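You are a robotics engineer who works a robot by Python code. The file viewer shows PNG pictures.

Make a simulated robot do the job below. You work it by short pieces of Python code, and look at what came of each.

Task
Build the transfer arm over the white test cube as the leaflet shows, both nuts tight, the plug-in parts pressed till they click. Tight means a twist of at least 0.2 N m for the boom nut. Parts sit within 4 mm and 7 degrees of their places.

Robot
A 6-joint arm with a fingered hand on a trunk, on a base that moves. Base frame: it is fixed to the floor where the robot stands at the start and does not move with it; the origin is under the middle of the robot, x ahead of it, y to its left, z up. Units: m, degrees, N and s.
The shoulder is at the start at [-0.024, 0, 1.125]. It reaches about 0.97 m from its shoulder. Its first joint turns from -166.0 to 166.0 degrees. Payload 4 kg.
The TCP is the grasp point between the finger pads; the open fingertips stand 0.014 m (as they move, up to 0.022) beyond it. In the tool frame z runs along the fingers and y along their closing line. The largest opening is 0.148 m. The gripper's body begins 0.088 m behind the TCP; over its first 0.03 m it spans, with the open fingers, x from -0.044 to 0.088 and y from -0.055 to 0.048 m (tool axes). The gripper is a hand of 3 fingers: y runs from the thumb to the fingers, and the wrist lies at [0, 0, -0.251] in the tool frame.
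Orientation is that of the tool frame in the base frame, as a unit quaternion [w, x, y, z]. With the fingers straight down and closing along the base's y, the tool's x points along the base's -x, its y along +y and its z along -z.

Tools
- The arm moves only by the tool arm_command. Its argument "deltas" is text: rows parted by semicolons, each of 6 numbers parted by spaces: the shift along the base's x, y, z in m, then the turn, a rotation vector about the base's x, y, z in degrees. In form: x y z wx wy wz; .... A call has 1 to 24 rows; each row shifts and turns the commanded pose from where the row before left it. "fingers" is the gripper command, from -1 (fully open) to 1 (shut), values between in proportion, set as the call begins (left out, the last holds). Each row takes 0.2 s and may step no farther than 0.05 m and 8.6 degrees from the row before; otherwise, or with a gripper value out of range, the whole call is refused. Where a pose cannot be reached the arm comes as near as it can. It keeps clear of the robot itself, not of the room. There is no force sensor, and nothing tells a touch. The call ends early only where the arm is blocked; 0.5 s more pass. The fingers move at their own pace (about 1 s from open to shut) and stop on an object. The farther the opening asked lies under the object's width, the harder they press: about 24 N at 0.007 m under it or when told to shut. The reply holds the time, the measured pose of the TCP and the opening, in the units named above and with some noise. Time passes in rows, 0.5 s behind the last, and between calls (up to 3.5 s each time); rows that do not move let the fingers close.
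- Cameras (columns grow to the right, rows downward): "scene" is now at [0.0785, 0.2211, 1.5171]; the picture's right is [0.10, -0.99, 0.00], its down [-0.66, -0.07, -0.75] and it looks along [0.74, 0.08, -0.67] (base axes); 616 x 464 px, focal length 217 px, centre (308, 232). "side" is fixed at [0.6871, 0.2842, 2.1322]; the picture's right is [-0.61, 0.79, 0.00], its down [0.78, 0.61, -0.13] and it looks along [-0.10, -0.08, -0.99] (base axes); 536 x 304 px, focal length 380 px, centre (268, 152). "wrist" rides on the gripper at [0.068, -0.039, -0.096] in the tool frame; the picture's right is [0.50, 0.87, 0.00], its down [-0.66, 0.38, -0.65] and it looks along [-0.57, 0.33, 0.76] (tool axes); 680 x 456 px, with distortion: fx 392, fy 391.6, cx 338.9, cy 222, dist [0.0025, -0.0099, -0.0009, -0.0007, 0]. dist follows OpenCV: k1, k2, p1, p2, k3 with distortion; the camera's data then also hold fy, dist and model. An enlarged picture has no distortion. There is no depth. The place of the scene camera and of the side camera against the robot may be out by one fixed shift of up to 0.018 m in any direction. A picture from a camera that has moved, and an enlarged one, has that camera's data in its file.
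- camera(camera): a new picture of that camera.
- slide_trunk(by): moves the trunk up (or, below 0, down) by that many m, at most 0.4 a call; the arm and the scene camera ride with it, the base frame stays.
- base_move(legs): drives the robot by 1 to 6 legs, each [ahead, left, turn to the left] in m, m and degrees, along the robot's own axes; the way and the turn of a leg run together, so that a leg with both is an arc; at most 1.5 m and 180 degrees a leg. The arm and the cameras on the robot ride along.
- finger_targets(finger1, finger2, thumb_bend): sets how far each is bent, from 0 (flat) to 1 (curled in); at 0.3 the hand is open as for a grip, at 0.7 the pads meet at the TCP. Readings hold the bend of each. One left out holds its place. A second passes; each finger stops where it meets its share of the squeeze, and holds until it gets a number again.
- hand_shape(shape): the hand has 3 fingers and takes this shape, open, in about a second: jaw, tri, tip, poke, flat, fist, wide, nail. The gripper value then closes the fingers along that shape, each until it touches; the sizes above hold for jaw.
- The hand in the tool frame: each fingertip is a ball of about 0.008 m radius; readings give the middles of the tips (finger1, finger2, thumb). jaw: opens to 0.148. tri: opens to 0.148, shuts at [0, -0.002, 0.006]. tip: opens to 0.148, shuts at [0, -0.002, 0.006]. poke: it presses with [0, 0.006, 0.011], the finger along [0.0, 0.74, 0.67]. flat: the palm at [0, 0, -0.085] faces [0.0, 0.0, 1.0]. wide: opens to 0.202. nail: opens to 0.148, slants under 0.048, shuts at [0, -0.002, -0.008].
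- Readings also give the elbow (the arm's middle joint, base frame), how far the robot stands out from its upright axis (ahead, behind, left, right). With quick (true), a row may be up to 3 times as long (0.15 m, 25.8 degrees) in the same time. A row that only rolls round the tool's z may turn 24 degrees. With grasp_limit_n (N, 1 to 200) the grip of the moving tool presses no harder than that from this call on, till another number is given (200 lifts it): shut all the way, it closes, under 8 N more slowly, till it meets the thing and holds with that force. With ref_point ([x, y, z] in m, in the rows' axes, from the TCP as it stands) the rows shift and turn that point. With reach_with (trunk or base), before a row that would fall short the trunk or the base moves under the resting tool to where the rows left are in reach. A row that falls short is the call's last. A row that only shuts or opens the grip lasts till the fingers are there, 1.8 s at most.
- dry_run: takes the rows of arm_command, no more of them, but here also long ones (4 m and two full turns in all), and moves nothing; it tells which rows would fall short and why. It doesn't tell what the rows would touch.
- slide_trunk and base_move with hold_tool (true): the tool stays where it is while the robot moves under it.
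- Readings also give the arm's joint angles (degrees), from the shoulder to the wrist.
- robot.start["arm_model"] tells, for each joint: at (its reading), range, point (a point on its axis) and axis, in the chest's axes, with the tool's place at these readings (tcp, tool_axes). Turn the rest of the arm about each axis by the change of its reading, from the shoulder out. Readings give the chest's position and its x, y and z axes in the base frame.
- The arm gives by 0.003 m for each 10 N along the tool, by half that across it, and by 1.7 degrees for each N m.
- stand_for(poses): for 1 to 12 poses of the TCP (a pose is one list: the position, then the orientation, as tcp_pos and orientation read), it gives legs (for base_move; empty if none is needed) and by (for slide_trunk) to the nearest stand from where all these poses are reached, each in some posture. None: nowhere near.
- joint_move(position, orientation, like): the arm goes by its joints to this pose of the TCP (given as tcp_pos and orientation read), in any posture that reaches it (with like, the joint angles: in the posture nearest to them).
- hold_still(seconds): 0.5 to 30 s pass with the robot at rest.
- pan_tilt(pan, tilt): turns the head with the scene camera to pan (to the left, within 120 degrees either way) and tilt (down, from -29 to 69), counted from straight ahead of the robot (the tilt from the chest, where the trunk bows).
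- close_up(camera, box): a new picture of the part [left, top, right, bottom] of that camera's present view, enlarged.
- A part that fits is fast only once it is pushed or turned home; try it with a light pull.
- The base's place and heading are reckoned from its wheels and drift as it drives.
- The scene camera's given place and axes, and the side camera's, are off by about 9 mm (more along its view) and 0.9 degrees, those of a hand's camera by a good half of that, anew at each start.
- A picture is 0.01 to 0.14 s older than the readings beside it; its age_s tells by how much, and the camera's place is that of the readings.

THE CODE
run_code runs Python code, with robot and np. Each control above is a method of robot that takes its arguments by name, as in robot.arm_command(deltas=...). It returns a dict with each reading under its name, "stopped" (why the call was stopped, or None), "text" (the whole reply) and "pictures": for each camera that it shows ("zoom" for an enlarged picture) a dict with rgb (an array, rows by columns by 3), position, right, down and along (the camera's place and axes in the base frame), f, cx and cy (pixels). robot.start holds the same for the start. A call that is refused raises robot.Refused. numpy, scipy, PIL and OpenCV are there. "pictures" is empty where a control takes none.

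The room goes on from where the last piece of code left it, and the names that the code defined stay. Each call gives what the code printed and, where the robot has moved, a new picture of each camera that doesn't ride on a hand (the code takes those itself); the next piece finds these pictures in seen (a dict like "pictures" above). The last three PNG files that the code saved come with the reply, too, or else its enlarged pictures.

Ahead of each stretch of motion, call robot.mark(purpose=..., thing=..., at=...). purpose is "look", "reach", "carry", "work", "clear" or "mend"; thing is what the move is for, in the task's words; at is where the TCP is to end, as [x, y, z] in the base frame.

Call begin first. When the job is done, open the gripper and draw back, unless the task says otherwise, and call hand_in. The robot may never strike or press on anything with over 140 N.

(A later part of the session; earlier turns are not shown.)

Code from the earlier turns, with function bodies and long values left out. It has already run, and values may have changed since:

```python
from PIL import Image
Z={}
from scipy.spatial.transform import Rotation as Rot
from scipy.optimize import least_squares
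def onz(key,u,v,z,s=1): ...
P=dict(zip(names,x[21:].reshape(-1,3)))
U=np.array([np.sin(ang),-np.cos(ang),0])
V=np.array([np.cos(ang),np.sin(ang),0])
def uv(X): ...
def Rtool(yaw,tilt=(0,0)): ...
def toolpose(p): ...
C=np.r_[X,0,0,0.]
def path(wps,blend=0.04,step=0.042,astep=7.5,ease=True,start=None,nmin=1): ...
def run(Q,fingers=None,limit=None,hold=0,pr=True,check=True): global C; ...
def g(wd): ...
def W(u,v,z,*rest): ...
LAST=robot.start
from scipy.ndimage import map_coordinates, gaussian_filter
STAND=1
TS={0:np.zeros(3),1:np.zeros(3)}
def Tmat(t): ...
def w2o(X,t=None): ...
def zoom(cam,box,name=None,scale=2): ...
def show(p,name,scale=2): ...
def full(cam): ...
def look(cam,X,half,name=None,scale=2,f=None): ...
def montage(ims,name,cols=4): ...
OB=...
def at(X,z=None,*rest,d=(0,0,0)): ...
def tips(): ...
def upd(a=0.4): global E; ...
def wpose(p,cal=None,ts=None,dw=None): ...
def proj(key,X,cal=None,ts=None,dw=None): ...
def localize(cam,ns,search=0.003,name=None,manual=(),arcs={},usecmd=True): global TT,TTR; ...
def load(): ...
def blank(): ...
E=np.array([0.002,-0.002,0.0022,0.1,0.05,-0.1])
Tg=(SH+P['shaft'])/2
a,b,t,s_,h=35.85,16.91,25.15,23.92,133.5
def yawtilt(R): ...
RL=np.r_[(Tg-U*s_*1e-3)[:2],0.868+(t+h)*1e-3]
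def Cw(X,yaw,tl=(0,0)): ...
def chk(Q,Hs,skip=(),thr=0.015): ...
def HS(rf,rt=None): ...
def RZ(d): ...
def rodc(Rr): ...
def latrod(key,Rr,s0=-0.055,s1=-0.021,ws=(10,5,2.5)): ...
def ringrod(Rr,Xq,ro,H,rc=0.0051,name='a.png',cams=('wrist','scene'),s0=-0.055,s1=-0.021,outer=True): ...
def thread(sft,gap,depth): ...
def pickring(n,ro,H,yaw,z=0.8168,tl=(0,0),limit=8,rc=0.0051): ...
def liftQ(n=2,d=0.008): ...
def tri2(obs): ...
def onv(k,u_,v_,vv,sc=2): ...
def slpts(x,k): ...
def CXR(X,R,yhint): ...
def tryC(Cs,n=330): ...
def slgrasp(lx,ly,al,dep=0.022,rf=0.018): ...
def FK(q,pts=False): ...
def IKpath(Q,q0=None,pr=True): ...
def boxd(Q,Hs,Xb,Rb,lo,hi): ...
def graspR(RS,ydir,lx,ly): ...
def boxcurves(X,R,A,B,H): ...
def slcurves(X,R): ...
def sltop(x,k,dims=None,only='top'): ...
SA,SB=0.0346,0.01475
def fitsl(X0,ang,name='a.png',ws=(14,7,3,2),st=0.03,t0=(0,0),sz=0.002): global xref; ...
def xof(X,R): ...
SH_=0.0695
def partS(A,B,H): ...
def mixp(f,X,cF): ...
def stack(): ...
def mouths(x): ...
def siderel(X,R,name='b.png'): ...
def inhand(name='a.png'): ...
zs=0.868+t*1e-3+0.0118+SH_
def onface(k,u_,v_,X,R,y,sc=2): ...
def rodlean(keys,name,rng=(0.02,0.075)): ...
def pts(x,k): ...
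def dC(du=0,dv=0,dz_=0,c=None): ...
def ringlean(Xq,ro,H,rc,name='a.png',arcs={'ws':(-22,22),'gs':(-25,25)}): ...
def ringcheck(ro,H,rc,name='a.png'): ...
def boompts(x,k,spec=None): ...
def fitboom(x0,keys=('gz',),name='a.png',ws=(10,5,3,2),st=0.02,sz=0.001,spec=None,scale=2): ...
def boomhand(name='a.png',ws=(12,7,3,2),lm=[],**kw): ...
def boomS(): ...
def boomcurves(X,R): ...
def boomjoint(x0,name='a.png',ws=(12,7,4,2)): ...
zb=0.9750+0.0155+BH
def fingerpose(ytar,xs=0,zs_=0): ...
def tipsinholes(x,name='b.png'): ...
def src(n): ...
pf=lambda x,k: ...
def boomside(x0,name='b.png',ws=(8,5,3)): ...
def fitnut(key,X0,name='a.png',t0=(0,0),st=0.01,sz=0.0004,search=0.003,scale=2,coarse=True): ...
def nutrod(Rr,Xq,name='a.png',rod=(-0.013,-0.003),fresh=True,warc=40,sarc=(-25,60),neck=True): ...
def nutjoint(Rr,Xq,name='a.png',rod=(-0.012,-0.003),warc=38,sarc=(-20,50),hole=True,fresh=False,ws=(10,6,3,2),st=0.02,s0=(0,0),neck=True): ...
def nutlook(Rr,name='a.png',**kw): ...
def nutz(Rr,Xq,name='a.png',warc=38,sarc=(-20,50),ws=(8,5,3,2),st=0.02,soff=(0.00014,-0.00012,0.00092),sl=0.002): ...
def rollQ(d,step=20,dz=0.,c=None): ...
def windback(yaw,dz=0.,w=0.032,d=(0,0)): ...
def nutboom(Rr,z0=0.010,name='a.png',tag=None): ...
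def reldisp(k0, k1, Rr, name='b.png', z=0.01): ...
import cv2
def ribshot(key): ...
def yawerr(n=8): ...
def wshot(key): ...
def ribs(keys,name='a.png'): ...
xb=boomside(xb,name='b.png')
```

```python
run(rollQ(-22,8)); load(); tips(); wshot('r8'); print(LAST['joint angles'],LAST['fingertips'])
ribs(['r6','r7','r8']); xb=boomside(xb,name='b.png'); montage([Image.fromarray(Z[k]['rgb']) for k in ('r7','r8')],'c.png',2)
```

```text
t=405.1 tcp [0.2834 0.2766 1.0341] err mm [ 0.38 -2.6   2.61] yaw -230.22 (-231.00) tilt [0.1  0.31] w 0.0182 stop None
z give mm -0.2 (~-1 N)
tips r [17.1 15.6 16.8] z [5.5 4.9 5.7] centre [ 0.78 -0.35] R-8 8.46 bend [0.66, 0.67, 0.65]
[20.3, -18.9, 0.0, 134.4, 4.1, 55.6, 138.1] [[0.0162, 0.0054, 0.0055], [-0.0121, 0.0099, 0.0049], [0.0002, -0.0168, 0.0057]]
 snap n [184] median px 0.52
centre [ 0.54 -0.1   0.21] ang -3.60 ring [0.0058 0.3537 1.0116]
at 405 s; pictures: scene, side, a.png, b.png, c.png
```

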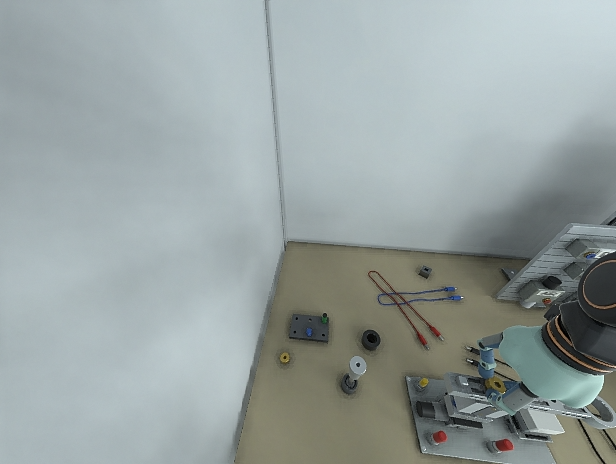

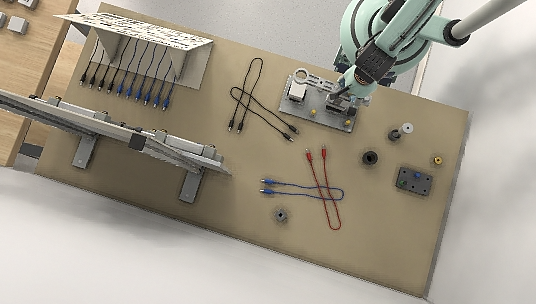

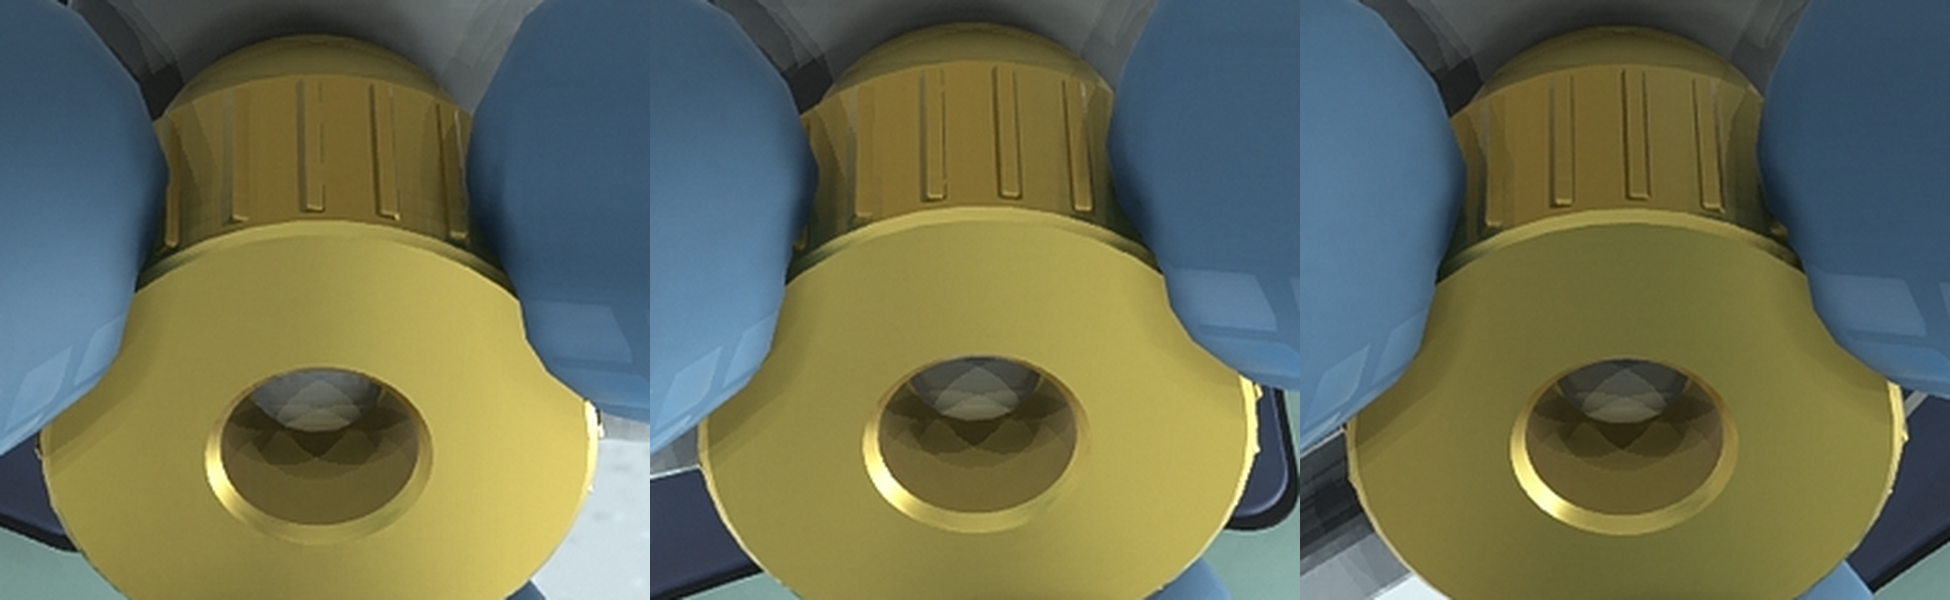

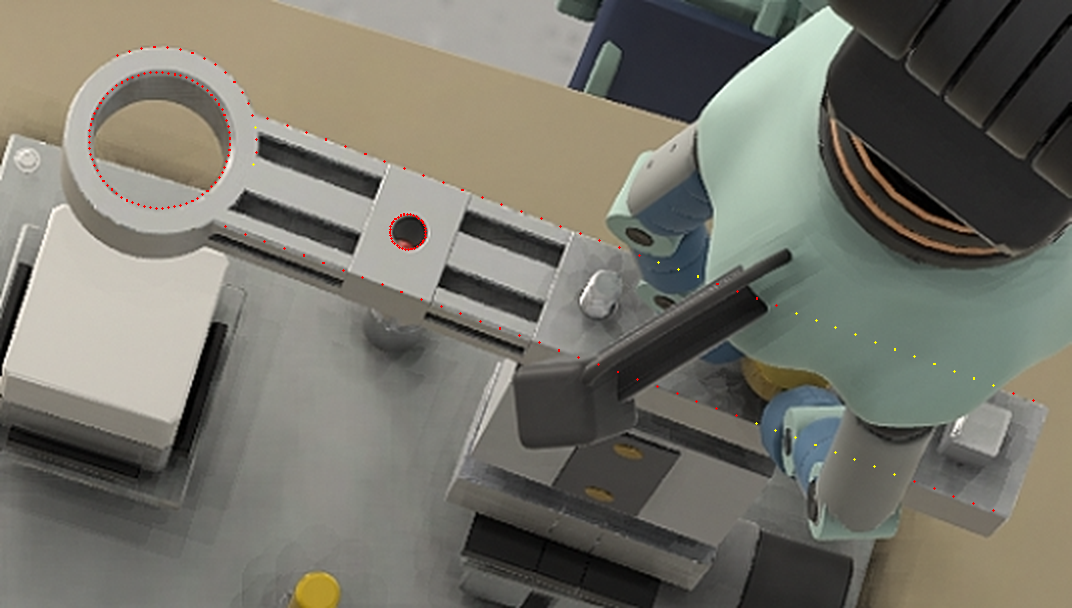

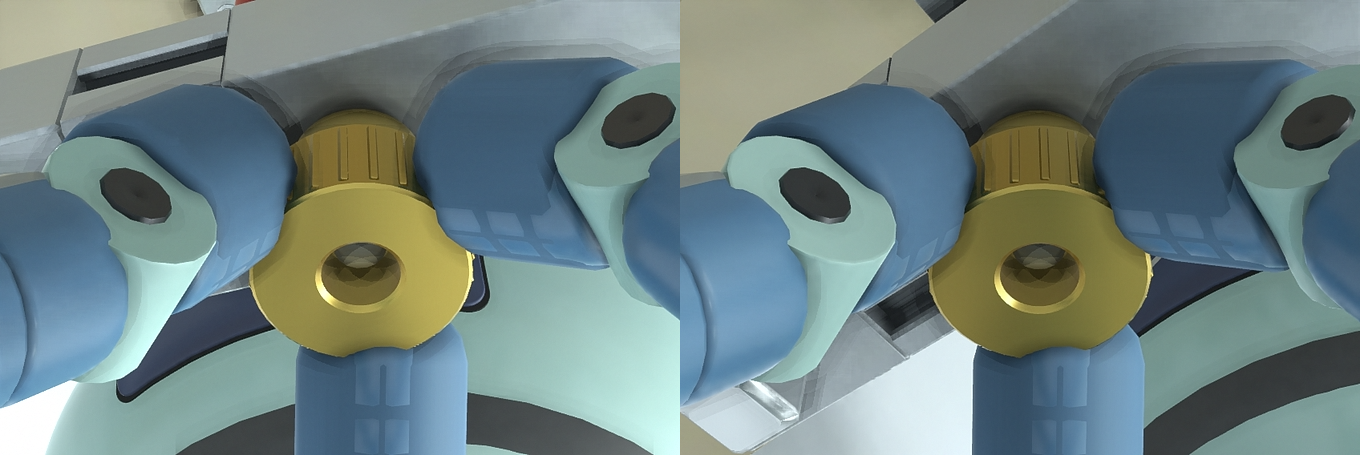

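```python
def quad(tag):
    for i,b_ in enumerate([[0,0,340,228],[340,0,680,228],[0,228,340,456],[340,228,680,456]]): Z[tag+str(i)]=zoom('wrist',b_)
    Z[tag+'f']=full('wrist'); Z[tag+'d']=look('side',np.array(C[:3]*0)+TT+[0,0,0.1],0.09); Z[tag+'j']=(list(LAST['joint angles']),yawerr(1))
quad('LA'); montage([Image.fromarray(Z['LA%d'%i]['rgb']) for i in range(4)],'a.png',2); show('LAd','b.png'); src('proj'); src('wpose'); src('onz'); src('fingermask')
```

```text
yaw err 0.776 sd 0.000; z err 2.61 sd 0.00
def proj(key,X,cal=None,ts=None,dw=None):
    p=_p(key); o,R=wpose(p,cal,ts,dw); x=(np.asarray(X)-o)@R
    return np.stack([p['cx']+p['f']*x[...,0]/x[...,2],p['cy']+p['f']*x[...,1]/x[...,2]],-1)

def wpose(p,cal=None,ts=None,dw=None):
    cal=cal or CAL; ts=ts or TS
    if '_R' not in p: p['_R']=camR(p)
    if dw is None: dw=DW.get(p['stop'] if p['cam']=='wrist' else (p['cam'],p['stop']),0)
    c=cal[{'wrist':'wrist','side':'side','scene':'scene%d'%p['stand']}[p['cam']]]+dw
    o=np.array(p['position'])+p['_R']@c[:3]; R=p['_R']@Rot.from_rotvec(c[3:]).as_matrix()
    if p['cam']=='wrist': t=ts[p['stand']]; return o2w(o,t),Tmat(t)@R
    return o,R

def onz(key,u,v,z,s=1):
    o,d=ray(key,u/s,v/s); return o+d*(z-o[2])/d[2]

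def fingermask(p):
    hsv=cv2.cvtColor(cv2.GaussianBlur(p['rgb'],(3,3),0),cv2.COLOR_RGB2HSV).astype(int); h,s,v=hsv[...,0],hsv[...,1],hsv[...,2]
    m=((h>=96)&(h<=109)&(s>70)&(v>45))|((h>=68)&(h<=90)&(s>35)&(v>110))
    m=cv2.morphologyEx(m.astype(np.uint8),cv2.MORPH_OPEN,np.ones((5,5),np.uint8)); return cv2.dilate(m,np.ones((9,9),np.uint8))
at 405 s; pictures: a.png, b.png
```

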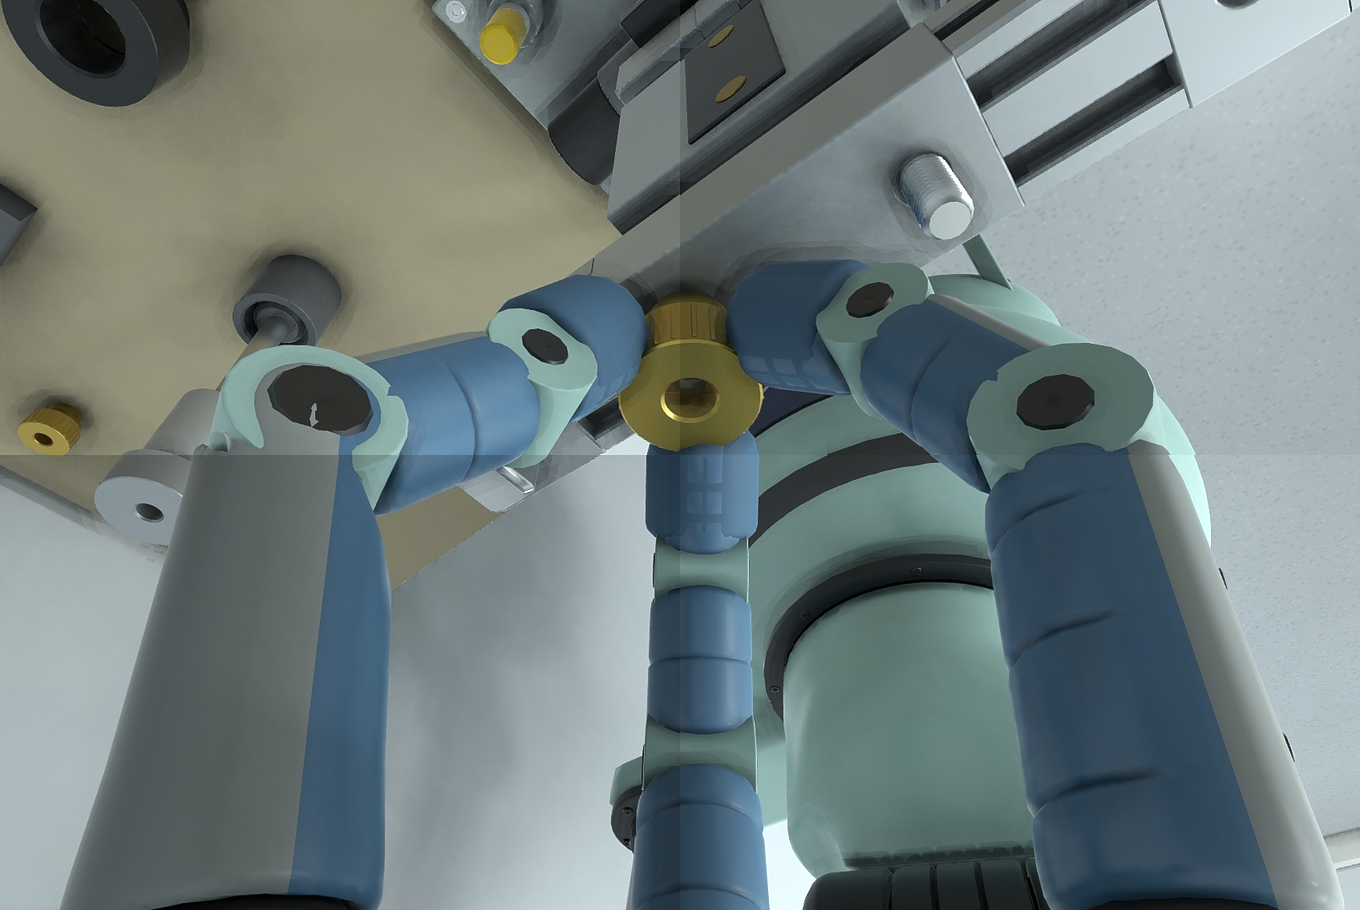

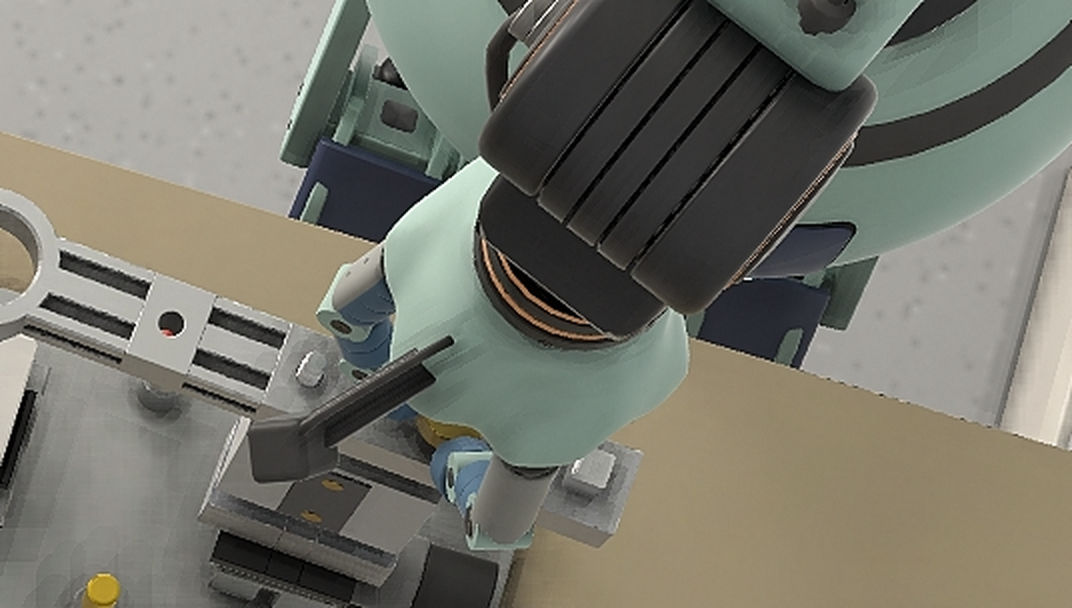

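```python
robot.mark(purpose='clear',thing='boom nut',at=list(map(float,C[:3]+E[:3]+[0,0,0.035])))
run(np.array([C,C,C]),fingers=g(0.036)); tips(); quad('LB'); print(Z['LAj'],Z['LBj'])
def spring(A,B,regs,name='a.png'):
    # regs: (quadrant, x0,y0,x1,y1, plane z)
    D=[]; ims={}
    for i,x0,y0,x1,y1,z in regs:
        ka,kb=A+str(i),B+str(i); Ga,Gb=[cv2.GaussianBlur(cv2.cvtColor(Z[k]['rgb'],cv2.COLOR_RGB2GRAY).astype(np.float32),(0,0),1.0) for k in (ka,kb)]
        Ga=Ga-cv2.GaussianBlur(Ga,(0,0),8); Gb=Gb-cv2.GaussianBlur(Gb,(0,0),8); m=14
        Gp=cv2.copyMakeBorder(Gb,m,m,m,m,cv2.BORDER_REPLICATE); M=cv2.matchTemplate(Gp[y0:y1+2*m,x0:x1+2*m],Ga[y0:y1,x0:x1],cv2.TM_CCOEFF_NORMED); j,ii=np.unravel_index(M[1:-1,1:-1].argmax(),(2*m-1,2*m-1)); j+=1; ii+=1
        sp=lambda q: 0.5*(q[0]-q[2])/(q[0]-2*q[1]+q[2]); sh=np.array([ii-m+sp(M[j,ii-1:ii+2]),j-m+sp(M[j-1:j+2,ii])])
        uc,vc=(x0+x1)/2,(y0+y1)/2; X=onz(ka,uc,vc,z); print(i,(uc,vc),np.round(sh,2),'cc %.2f'%M.max(),'dist %.2f'%np.linalg.norm(X-wpose(Z[ka])[0]))
        if M.max()>0.5: D.append((ka,X,np.array([uc,vc])+sh))
    Tc=TT.copy()
    def res(x):
        Rm=Rot.from_rotvec(x[3:]).as_matrix(); r=list(x[:3]/0.002*0.1)
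        for ka,X,q in D: r+=list(proj(ka,Rm.T@(X-Tc-x[:3])+Tc)-q)
        return r
    s=least_squares(res,np.zeros(6),x_scale=1e-3,loss='soft_l1',f_scale=0.3); sd=np.sqrt(np.diag(np.linalg.inv(s.jac.T@s.jac)))*0.2
    print('hand moved mm',np.round(uv(s.x[:3])*1e3,2),'turn deg',np.round(np.degrees(uv(s.x[3:])),3),'sd',np.round(np.degrees(sd[5]),3),'=> twist %.2f Nm'%(-np.degrees(s.x[5])/1.7),'res',np.round(s.fun[3:],1))
    montage([Image.fromarray(Z[B+str(i)]['rgb']) for i in range(4)],name,2)
spring('LA','LB',[(0,15,15,190,115,0.835),(0,435,15,545,85,0.84),(0,15,390,100,450,0.82),(0,225,245,350,320,0.83),(0,540,110,610,190,0.83),(0,15,170,60,270,0.812),(2,85,15,150,90,0.95),(1,480,130,580,230,0),(1,570,60,660,160,0),(1,560,200,660,300,0),(1,400,190,500,270,0),(3,590,20,665,140,0),(3,620,150,665,300,0),(2,400,120,480,200,0.0)][:-1])
xb=boomside(xb,name='b.png')
```

```text
t=407.0 tcp [0.2844 0.2769 1.0324] err mm [ 1.3  -2.24  1.  ] yaw -230.72 (-231.00) tilt [0.05 0.33] w 0.0356 stop None
tips r [25.7 25.2 25.8] z [6.  6.3 6.5] centre [ 0.28 -0.22] R-8 17.58 bend [0.6, 0.6, 0.6]
yaw err 0.279 sd 0.000; z err 1.00 sd 0.00
([20.3, -18.9, 0.0, 134.4, 4.1, 55.6, 138.1], array([0.7764, 0.0026])) ([20.3, -18.9, 0.0, 134.4, 4.0, 55.6, 138.6], array([0.2794, 0.001 ]))
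0 (102.5, 65.0) [-0.48  4.47] cc 0.98 dist 0.38
0 (490.0, 50.0) [-1.45  1.3 ] cc 0.97 dist 0.31
0 (57.5, 420.0) [3.63 4.11] cc 0.99 dist 0.53
0 (287.5, 282.5) [1.45 2.77] cc 0.97 dist 0.39
0 (575.0, 150.0) [-0.86  0.29] cc 0.98 dist 0.33
0 (37.5, 220.0) [2.06 4.91] cc 0.98 dist 0.46
2 (117.5, 52.5) [2.11 3.05] cc 0.30 dist 0.33
1 (530.0, 180.0) [ 3.03 -4.06] cc 0.95 dist 1.47
1 (615.0, 110.0) [  0.17 -13.06] cc 0.48 dist 1.48
1 (610.0, 250.0) [ 3.89 -4.41] cc 0.92 dist 1.62
1 (450.0, 230.0) [ 2.84 -3.3 ] cc 0.94 dist 1.45
3 (627.5, 80.0) [ 6.28 -3.57] cc 0.24 dist 2.20
3 (642.5, 225.0) [ 7.13 -3.12] cc 0.24 dist 2.80
hand moved mm [ 0.06 -0.5  -0.11] turn deg [-0.007 -0.064 -0.46 ] sd 0.014 => twist 0.27 Nm res [ 0.5  0.1 -0.1 -0.2 -0.1  0.  -0.4 -0.   0.2  0.2 -0.  -0.1 -0.1 -0.   0.1 -0.1 -0.   0. ]
 snap n [184] median px 0.61
centre [ 0.52 -0.02  0.26] ang -2.94 ring [0.0059 0.3554 1.0118]
at 407 s; pictures: scene, side, a.png, b.png
```

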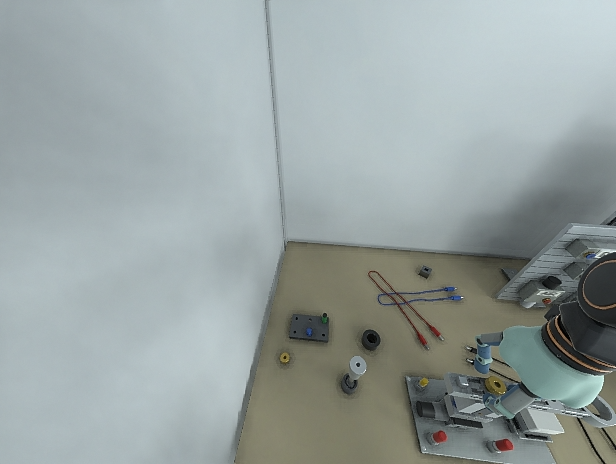

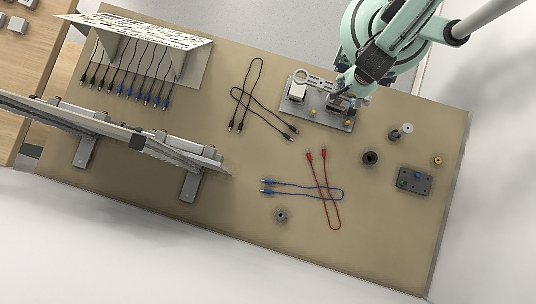

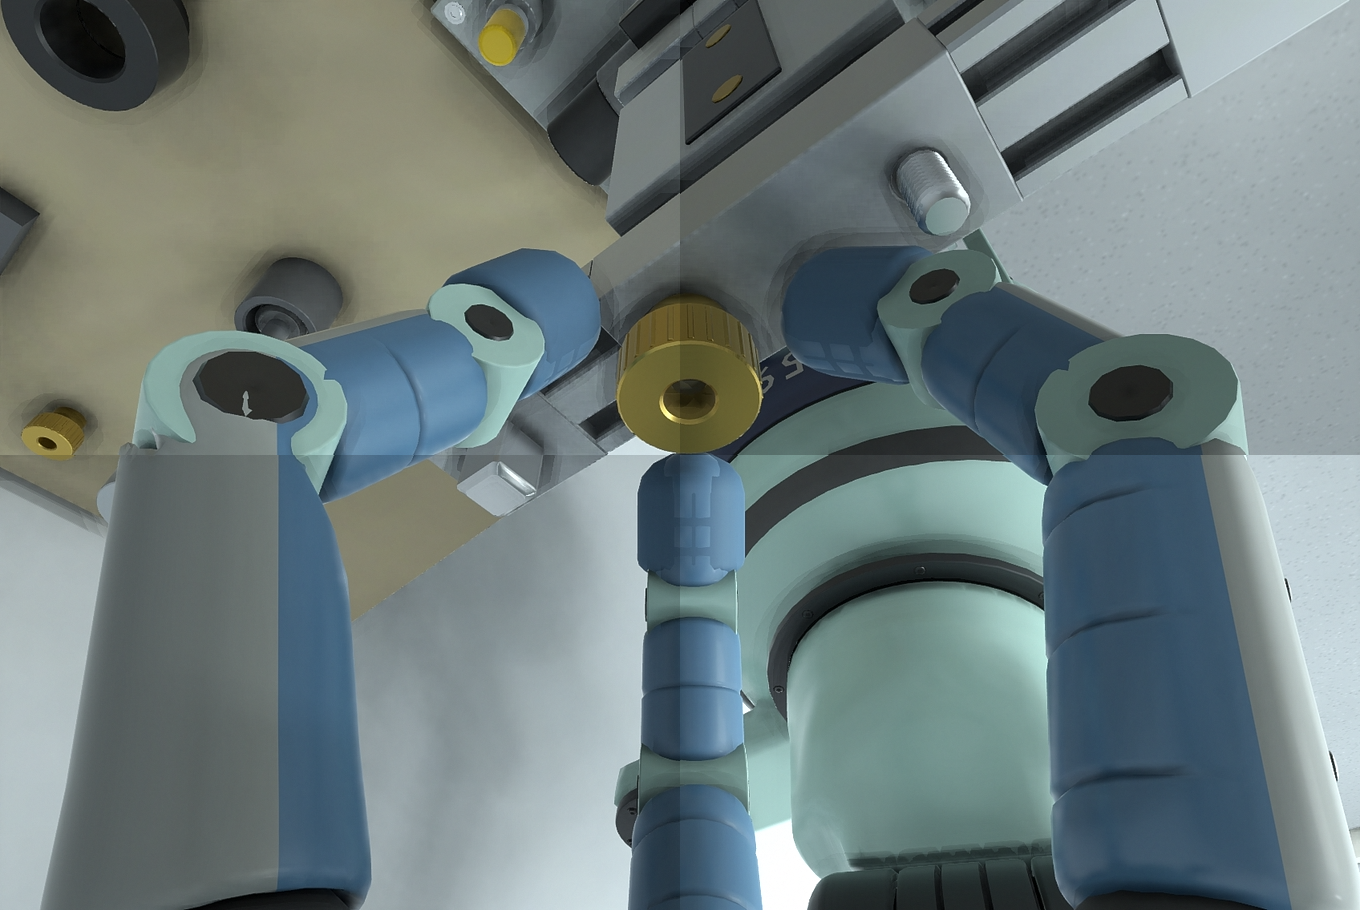

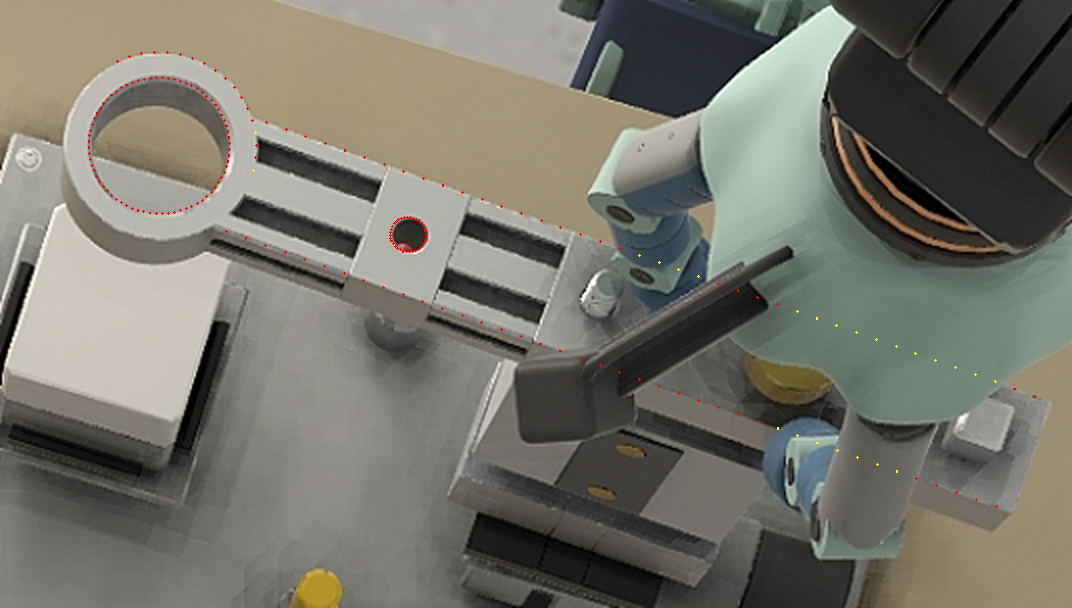

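```python
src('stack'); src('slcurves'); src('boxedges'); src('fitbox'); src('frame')
Z['gs']=look('scene',W(-0.13,0.3625,0.94),0.06,'a.png',2); Z['gd2']=look('side',W(-0.13,0.3625,0.92),0.05,'b.png',2)
```

```text
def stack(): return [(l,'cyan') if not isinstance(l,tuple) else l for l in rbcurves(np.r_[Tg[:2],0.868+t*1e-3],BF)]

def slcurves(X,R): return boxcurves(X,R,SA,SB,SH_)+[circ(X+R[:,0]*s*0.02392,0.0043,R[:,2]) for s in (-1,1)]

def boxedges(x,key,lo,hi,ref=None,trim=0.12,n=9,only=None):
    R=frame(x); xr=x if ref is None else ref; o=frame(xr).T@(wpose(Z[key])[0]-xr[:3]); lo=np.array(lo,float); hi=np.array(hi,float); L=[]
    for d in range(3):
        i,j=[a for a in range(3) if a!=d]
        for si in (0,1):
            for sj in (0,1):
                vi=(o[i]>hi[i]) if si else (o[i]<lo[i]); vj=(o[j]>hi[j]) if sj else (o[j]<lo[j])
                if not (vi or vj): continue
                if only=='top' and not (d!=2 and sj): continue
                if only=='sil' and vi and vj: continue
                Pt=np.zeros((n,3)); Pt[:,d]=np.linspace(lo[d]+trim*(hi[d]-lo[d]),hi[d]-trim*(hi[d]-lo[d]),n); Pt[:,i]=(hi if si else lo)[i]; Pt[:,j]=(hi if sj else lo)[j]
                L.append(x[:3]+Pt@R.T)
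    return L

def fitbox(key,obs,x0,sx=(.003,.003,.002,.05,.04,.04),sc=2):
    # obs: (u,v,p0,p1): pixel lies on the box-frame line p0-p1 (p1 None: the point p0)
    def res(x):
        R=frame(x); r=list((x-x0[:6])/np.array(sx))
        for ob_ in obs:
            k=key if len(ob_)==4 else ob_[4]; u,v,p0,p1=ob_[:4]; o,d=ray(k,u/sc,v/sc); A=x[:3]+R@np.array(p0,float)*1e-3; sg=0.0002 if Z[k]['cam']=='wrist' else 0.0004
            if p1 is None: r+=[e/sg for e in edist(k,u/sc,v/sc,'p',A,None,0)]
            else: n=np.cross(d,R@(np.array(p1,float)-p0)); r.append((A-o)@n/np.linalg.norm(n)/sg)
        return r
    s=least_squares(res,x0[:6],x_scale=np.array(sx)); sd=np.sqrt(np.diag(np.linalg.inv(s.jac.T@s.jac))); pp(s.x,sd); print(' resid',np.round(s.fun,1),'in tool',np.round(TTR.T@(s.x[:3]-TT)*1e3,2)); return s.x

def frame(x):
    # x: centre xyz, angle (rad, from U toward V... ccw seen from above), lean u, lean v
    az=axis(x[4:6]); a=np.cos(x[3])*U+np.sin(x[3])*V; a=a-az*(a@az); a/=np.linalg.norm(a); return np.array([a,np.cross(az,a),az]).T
at 407 s; pictures: a.png, b.png
```

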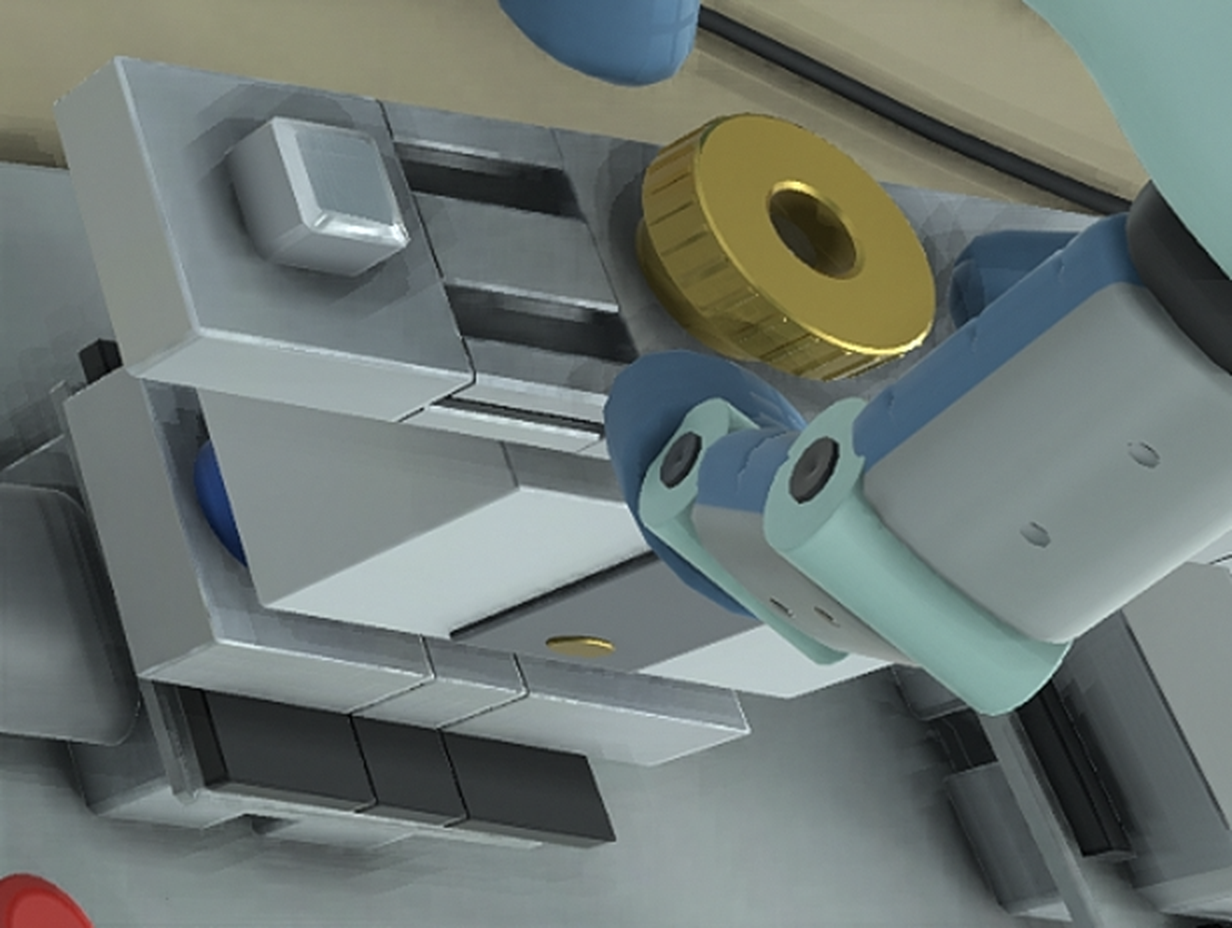

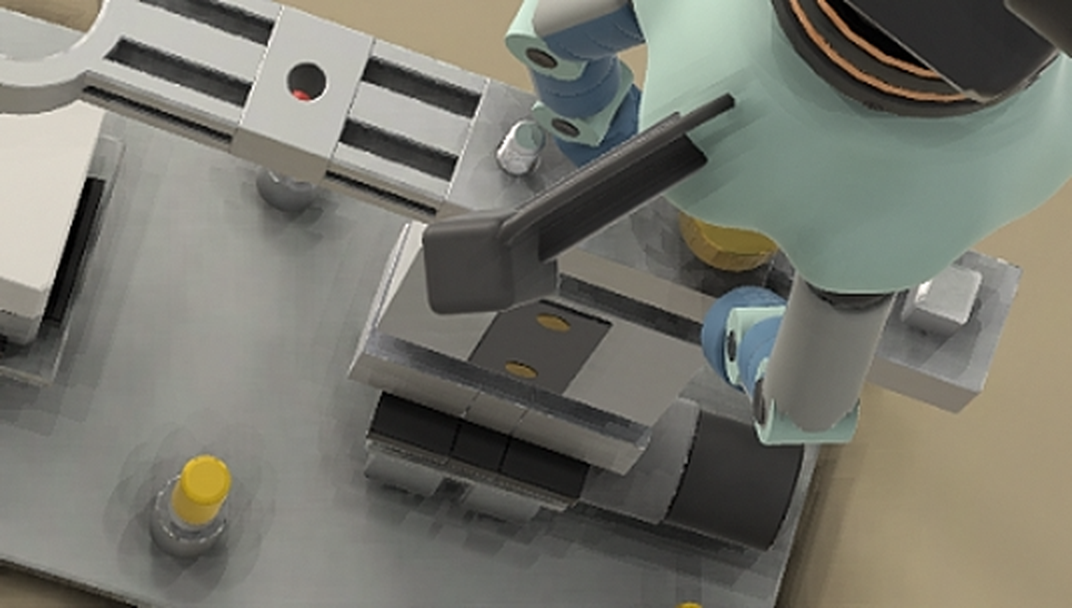

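```python
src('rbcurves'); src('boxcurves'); print(SA,SB,SH_,t,zs,zb)
def lineang(key,p0,p1,z,sc=2,n=25,w=5):
    p=Z[key]; G=gaussian_filter(np.sqrt(p['rgb'].astype(float)+5),(0.6,0.6,0)); p0=np.array(p0)/sc; p1=np.array(p1)/sc; d=(p1-p0)/np.linalg.norm(p1-p0); nr=np.array([-d[1],d[0]]); pts=[]
    for f_ in np.linspace(0,1,n):
        q=p0+(p1-p0)*f_; tt=np.arange(-w/sc-1,w/sc+1.01,0.1); S=q+tt[:,None]*nr-0.5
        I=np.stack([map_coordinates(G[...,c],[S[:,1],S[:,0]],order=1) for c in range(3)],-1); g_=np.linalg.norm(I[20:]-I[:-20],axis=1); e=q+nr*tt[10:-10][g_.argmax()]; pts.append(uv(onz(key,e[0],e[1],z)))
    pts=np.array(pts); s=least_squares(lambda x: pts[:,1]-x[0]-x[1]*(pts[:,0]-Tg@U),[pts[:,1].mean(),0],loss='cauchy',f_scale=0.0001)
    print('ang %.2f v at shaft %.2f mm, len %.0f'%(np.degrees(s.x[1]),(s.x[0]-Tg@V)*1e3,np.ptp(pts[:,0])*1e3))
print('rod block top front'); lineang('gs',(230,642),(735,728),0.894)
print('rod block bottom front'); lineang('gs',(160,681),(640,762),0.868)
print('slide bottom front'); lineang('gs',(285,610),(775,694),0.905)
print('black plate'); lineang('gs',(215,783),(600,840),0.868)
print('boom back'); lineang('gs',(135,59),(1100,212),1.011)
print('side: rod block'); lineang('gd2',(360,380),(618,471),0.868)
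blank()
```

```text
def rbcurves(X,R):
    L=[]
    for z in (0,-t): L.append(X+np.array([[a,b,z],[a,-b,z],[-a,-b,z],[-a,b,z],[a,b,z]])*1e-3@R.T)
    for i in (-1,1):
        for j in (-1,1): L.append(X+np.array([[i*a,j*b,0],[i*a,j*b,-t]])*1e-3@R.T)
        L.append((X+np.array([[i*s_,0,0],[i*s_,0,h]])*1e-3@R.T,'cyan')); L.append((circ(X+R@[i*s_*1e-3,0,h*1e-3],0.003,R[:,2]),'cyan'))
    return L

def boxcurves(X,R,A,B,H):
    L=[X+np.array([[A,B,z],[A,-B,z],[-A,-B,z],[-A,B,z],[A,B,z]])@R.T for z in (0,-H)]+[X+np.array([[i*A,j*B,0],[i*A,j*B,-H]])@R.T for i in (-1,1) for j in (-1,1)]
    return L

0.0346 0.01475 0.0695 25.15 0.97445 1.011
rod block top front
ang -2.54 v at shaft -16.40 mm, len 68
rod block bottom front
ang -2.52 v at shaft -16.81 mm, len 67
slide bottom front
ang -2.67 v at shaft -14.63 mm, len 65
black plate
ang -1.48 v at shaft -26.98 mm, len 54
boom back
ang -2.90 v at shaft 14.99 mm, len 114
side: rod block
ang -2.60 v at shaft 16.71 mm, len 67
at 407 s; pictures: n.png
```

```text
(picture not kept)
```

```python
print(np.round(C,4), LAST['clock'], LAST['tcp_pos'], LAST['width'], LAST['shape'], LAST['joint angles'])
X0,R_=toolpose(full('wrist')); print(np.round(X0,4), yawtilt(R_))
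print(list(OB.keys()))
Z['wf']=full('wrist'); show('wf','a.png'); xb=boomside(xb,name='b.png')
```

```text
[   0.2831    0.2792    1.0314 -231.        0.0491   -0.0344] 407.0 [0.2856, 0.2766, 1.0318] 0.0356 jaw [20.3, -18.9, 0.0, 134.4, 4.0, 55.6, 138.6]
[0.2844 0.2769 1.0324] (np.float64(129.2794247026057), array([0.0541, 0.327 ]))
['stem', 'bush', 'green', 'bplug', 'shaft', 'gear', 'motor', 'tray', 'nut2', 'cw', 'redFL', 'yelBL', 'redFR', 'yelBR', 'cubeT', 'plateA', 'redplugs', 'baseplate', 'rodL', 'rodR', 'rblock', 'cup', 'panel', 'valves', 'slideB', 'blkR', 'blkL', 'boom', 'peg']
 snap n [184] median px 0.70
centre [ 0.52 -0.01  0.3 ] ang -2.90 ring [0.0059 0.3555 1.0119]
at 407 s; pictures: a.png, b.png
```

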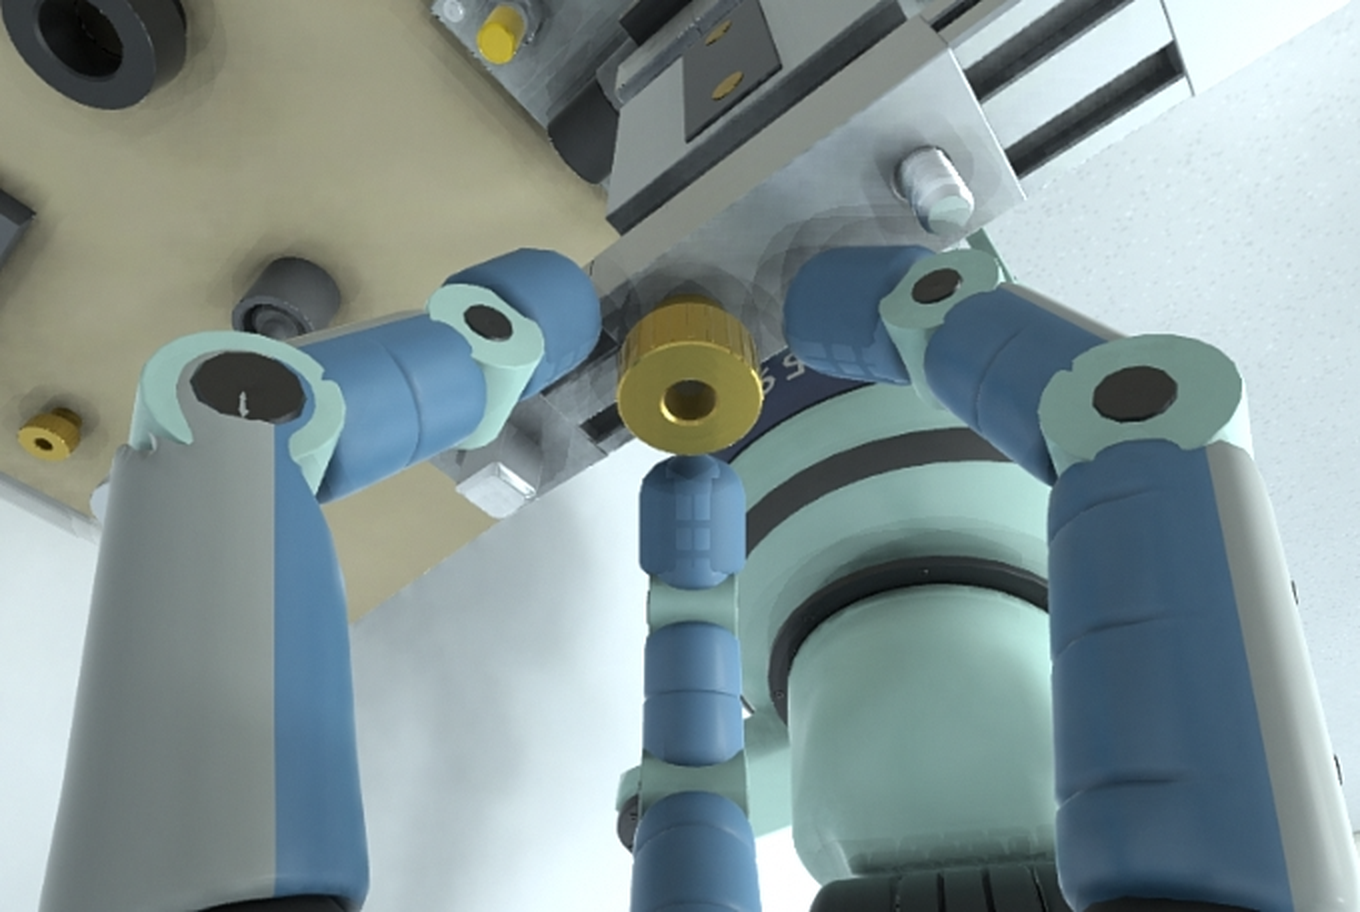

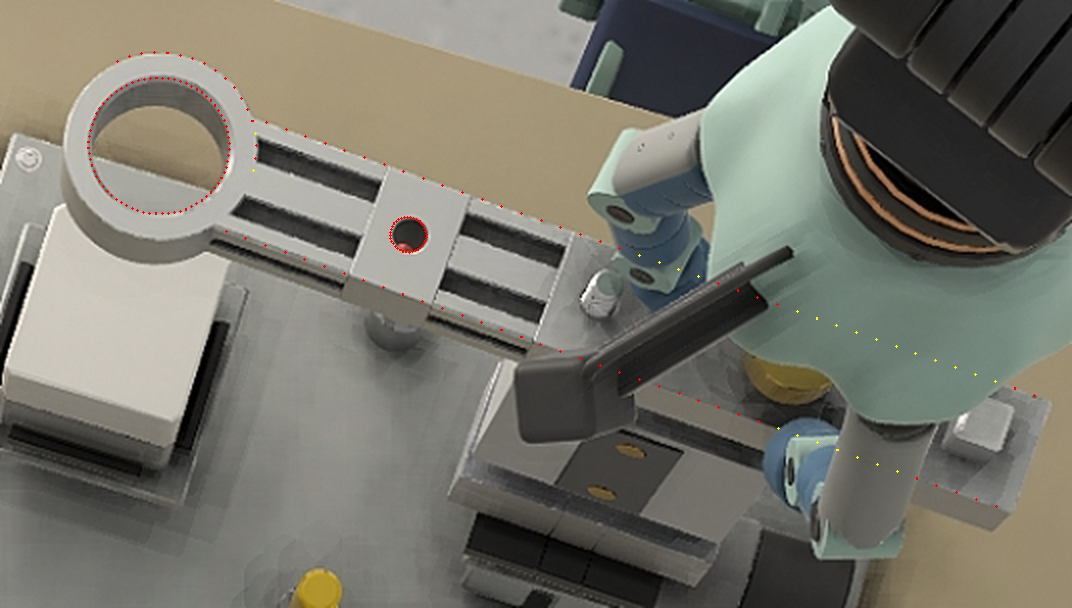

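```python
def rodpos(ang,s): return np.array(at(Tg,1.0265))+0.0005*U+RZ(ang)@U*s*0.02392
RL2=rodpos(-2.55,-1); RR2=rodpos(-2.55,1); print(uv(RL2),uv(RR2))
OB['nutL']=[(RL2[:2],0.012,1.0325)]; OB.pop('rodL',None)
cN=Cw(at(P['nut2'],0.862),-20)
Qa=np.array([C,dC(0,0,0.012),dC(0,0,0.032)])
Qb=path([Cw(W(-0.18,0.365,1.085),-212),Cw(W(-0.36,0.40,1.04),-110),Cw(W(-0.49,0.425,0.96),-45),Cw(at(P['nut2'],0.90),-24),cN],blend=[0.02,0.08,0.05,0.02],astep=7.7,start=Qa[-1])
Q=np.vstack([Qa,Qb[1:]]); chk(Q,HS(0.026),skip=('boom',),thr=0.03); IKpath(Q); print(np.round(HS(0.026)[-62:-55],3))
# clearance to the first nut while turning the second
def nbclear(rho,zt,yaw,rl=0.009):
    R=Tmat(TS[STAND])@Rtool(yaw,(0,0)); S=HS(rho)[:15*3]; X=np.array(at(RR2,zt))+S[:,:3]@R.T
    dr=np.linalg.norm(X[:,:2]-RL2[:2],axis=1)-0.012; dz_=X[:,2]-1.0323
    return (np.where((dr>0)|(dz_>0),np.hypot(np.maximum(dr,0),np.maximum(dz_,0)),np.maximum(dr,dz_))-np.where(S[:,3]<0.0106,np.minimum(S[:,3],rl),rl)).min()*1e3
for rho in (0.017,0.022,0.024):
    for h_ in (0,0.002,0.003,0.005,0.008): print(rho,h_,[round(nbclear(rho,1.032+h_,y),1) for y in (78,68,58,48,43,38,28,18)])
blank()
```

```text
[-0.1557  0.3636  1.0265] [-0.1079  0.3614  1.0265]
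32 rows; near {'nut2': 27.1, 'rodR': 5.1, 'peg': 19.6, 'nutL': 6.1, 'wall': np.float64(25.7)}
 min [-42. -24. 115. -12.  35.   1.] max [ 21.  23. 134.   4.  65. 139.   0.] end [-42.  23. 115. -12.  35.   1.]
[[-0.    -0.048 -0.064  0.011]
 [-0.    -0.045 -0.077  0.011]
 [-0.    -0.042 -0.09   0.011]
 [ 0.075 -0.044 -0.103  0.025]
 [ 0.061 -0.035 -0.125  0.018]
 [ 0.038  0.    -0.098  0.01 ]
 [ 0.033  0.    -0.113  0.01 ]]
0.017 0 [np.float64(-2.0), np.float64(-1.1), np.float64(1.7), np.float64(6.0), np.float64(8.4), np.float64(10.9), np.float64(15.9), np.float64(20.5)]
0.017 0.002 [np.float64(-0.6), np.float64(0.2), np.float64(2.8), np.float64(6.7), np.float64(9.0), np.float64(11.4), np.float64(16.1), np.float64(20.5)]
0.017 0.003 [np.float64(0.2), np.float64(1.0), np.float64(3.4), np.float64(7.1), np.float64(9.4), np.float64(11.8), np.float64(16.3), np.float64(20.5)]
0.017 0.005 [np.float64(1.9), np.float64(2.6), np.float64(4.7), np.float64(8.2), np.float64(10.3), np.float64(12.3), np.float64(16.7), np.float64(20.6)]
0.017 0.008 [np.float64(4.2), np.float64(4.9), np.float64(6.8), np.float64(9.7), np.float64(11.5), np.float64(13.4), np.float64(17.3), np.float64(21.1)]
0.022 0 [np.float64(-3.8), np.float64(-3.0), np.float64(0.0), np.float64(4.9), np.float64(7.6), np.float64(10.4), np.float64(15.7), np.float64(20.5)]
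0.022 0.002 [np.float64(-2.6), np.float64(-1.5), np.float64(1.3), np.float64(5.7), np.float64(8.1), np.float64(10.7), np.float64(15.8), np.float64(20.5)]
0.022 0.003 [np.float64(-2.0), np.float64(-1.0), np.float64(1.8), np.float64(6.0), np.float64(8.4), np.float64(10.9), np.float64(15.9), np.float64(20.5)]
0.022 0.005 [np.float64(-0.5), np.float64(0.3), np.float64(2.8), np.float64(6.7), np.float64(9.0), np.float64(11.4), np.float64(16.0), np.float64(20.7)]
0.022 0.008 [np.float64(2.0), np.float64(2.6), np.float64(4.7), np.float64(8.2), np.float64(10.1), np.float64(12.2), np.float64(16.6), np.float64(21.1)]
0.024 0 [np.float64(-4.9), np.float64(-3.6), np.float64(-0.5), np.float64(4.6), np.float64(7.4), np.float64(10.1), np.float64(15.7), np.float64(20.7)]
0.024 0.002 [np.float64(-3.8), np.float64(-2.7), np.float64(0.5), np.float64(5.1), np.float64(7.7), np.float64(10.4), np.float64(15.7), np.float64(20.7)]
0.024 0.003 [np.float64(-3.0), np.float64(-2.1), np.float64(0.9), np.float64(5.4), np.float64(8.0), np.float64(10.6), np.float64(15.7), np.float64(20.7)]
0.024 0.005 [np.float64(-1.4), np.float64(-0.6), np.float64(2.0), np.float64(6.2), np.float64(8.6), np.float64(11.0), np.float64(15.9), np.float64(20.8)]
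0.024 0.008 [np.float64(0.5), np.float64(1.4), np.float64(3.7), np.float64(7.4), np.float64(9.5), np.float64(11.7), np.float64(16.5), np.float64(21.1)]
at 407 s; pictures: n.png
```

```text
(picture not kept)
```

```python
robot.mark(purpose='reach',thing='second boom nut',at=list(map(float,w2o(np.array(at(P['nut2'],0.826))))))
run(Q); upd(); localize('wrist',['nut2']); 
Z['ws']=look('wrist',np.array(P['nut2'])-[0,0,0.01],0.03,'a.png',1)
xb=boomside(np.r_[at(Tg,1.011),np.radians(-2.9),0,0],name='b.png')
```

```text
t=414.4 tcp [0.2211 0.6573 0.8617] err mm [-0.22 -2.57  1.58] yaw -20.10 (-20.06) tilt [ 0.2  -0.52] w 0.0356 stop None
E [ 1.78 -2.43  1.33] [ 0.02  0.21 -0.04] last [ 0.44 -2.21  0.56]
  nut2 [-1.05 -1.34] r [ 4.25 11.88]
 resid [-1.1  0.7  0.1 -0.3 -0.4 -0.1 -0.3  0.2]
 true tcp uvz [-0.5343  0.4377  0.8613] yaw -19.84 tilt [ 0.17 -0.55] true-cmd [ 1.56 -2.96  1.15]
 snap n [203] median px 0.51
centre [0.56 0.11 0.04] ang -3.02 ring [0.0059 0.3553 1.0111]
at 414 s; pictures: scene, side, a.png, b.png
```

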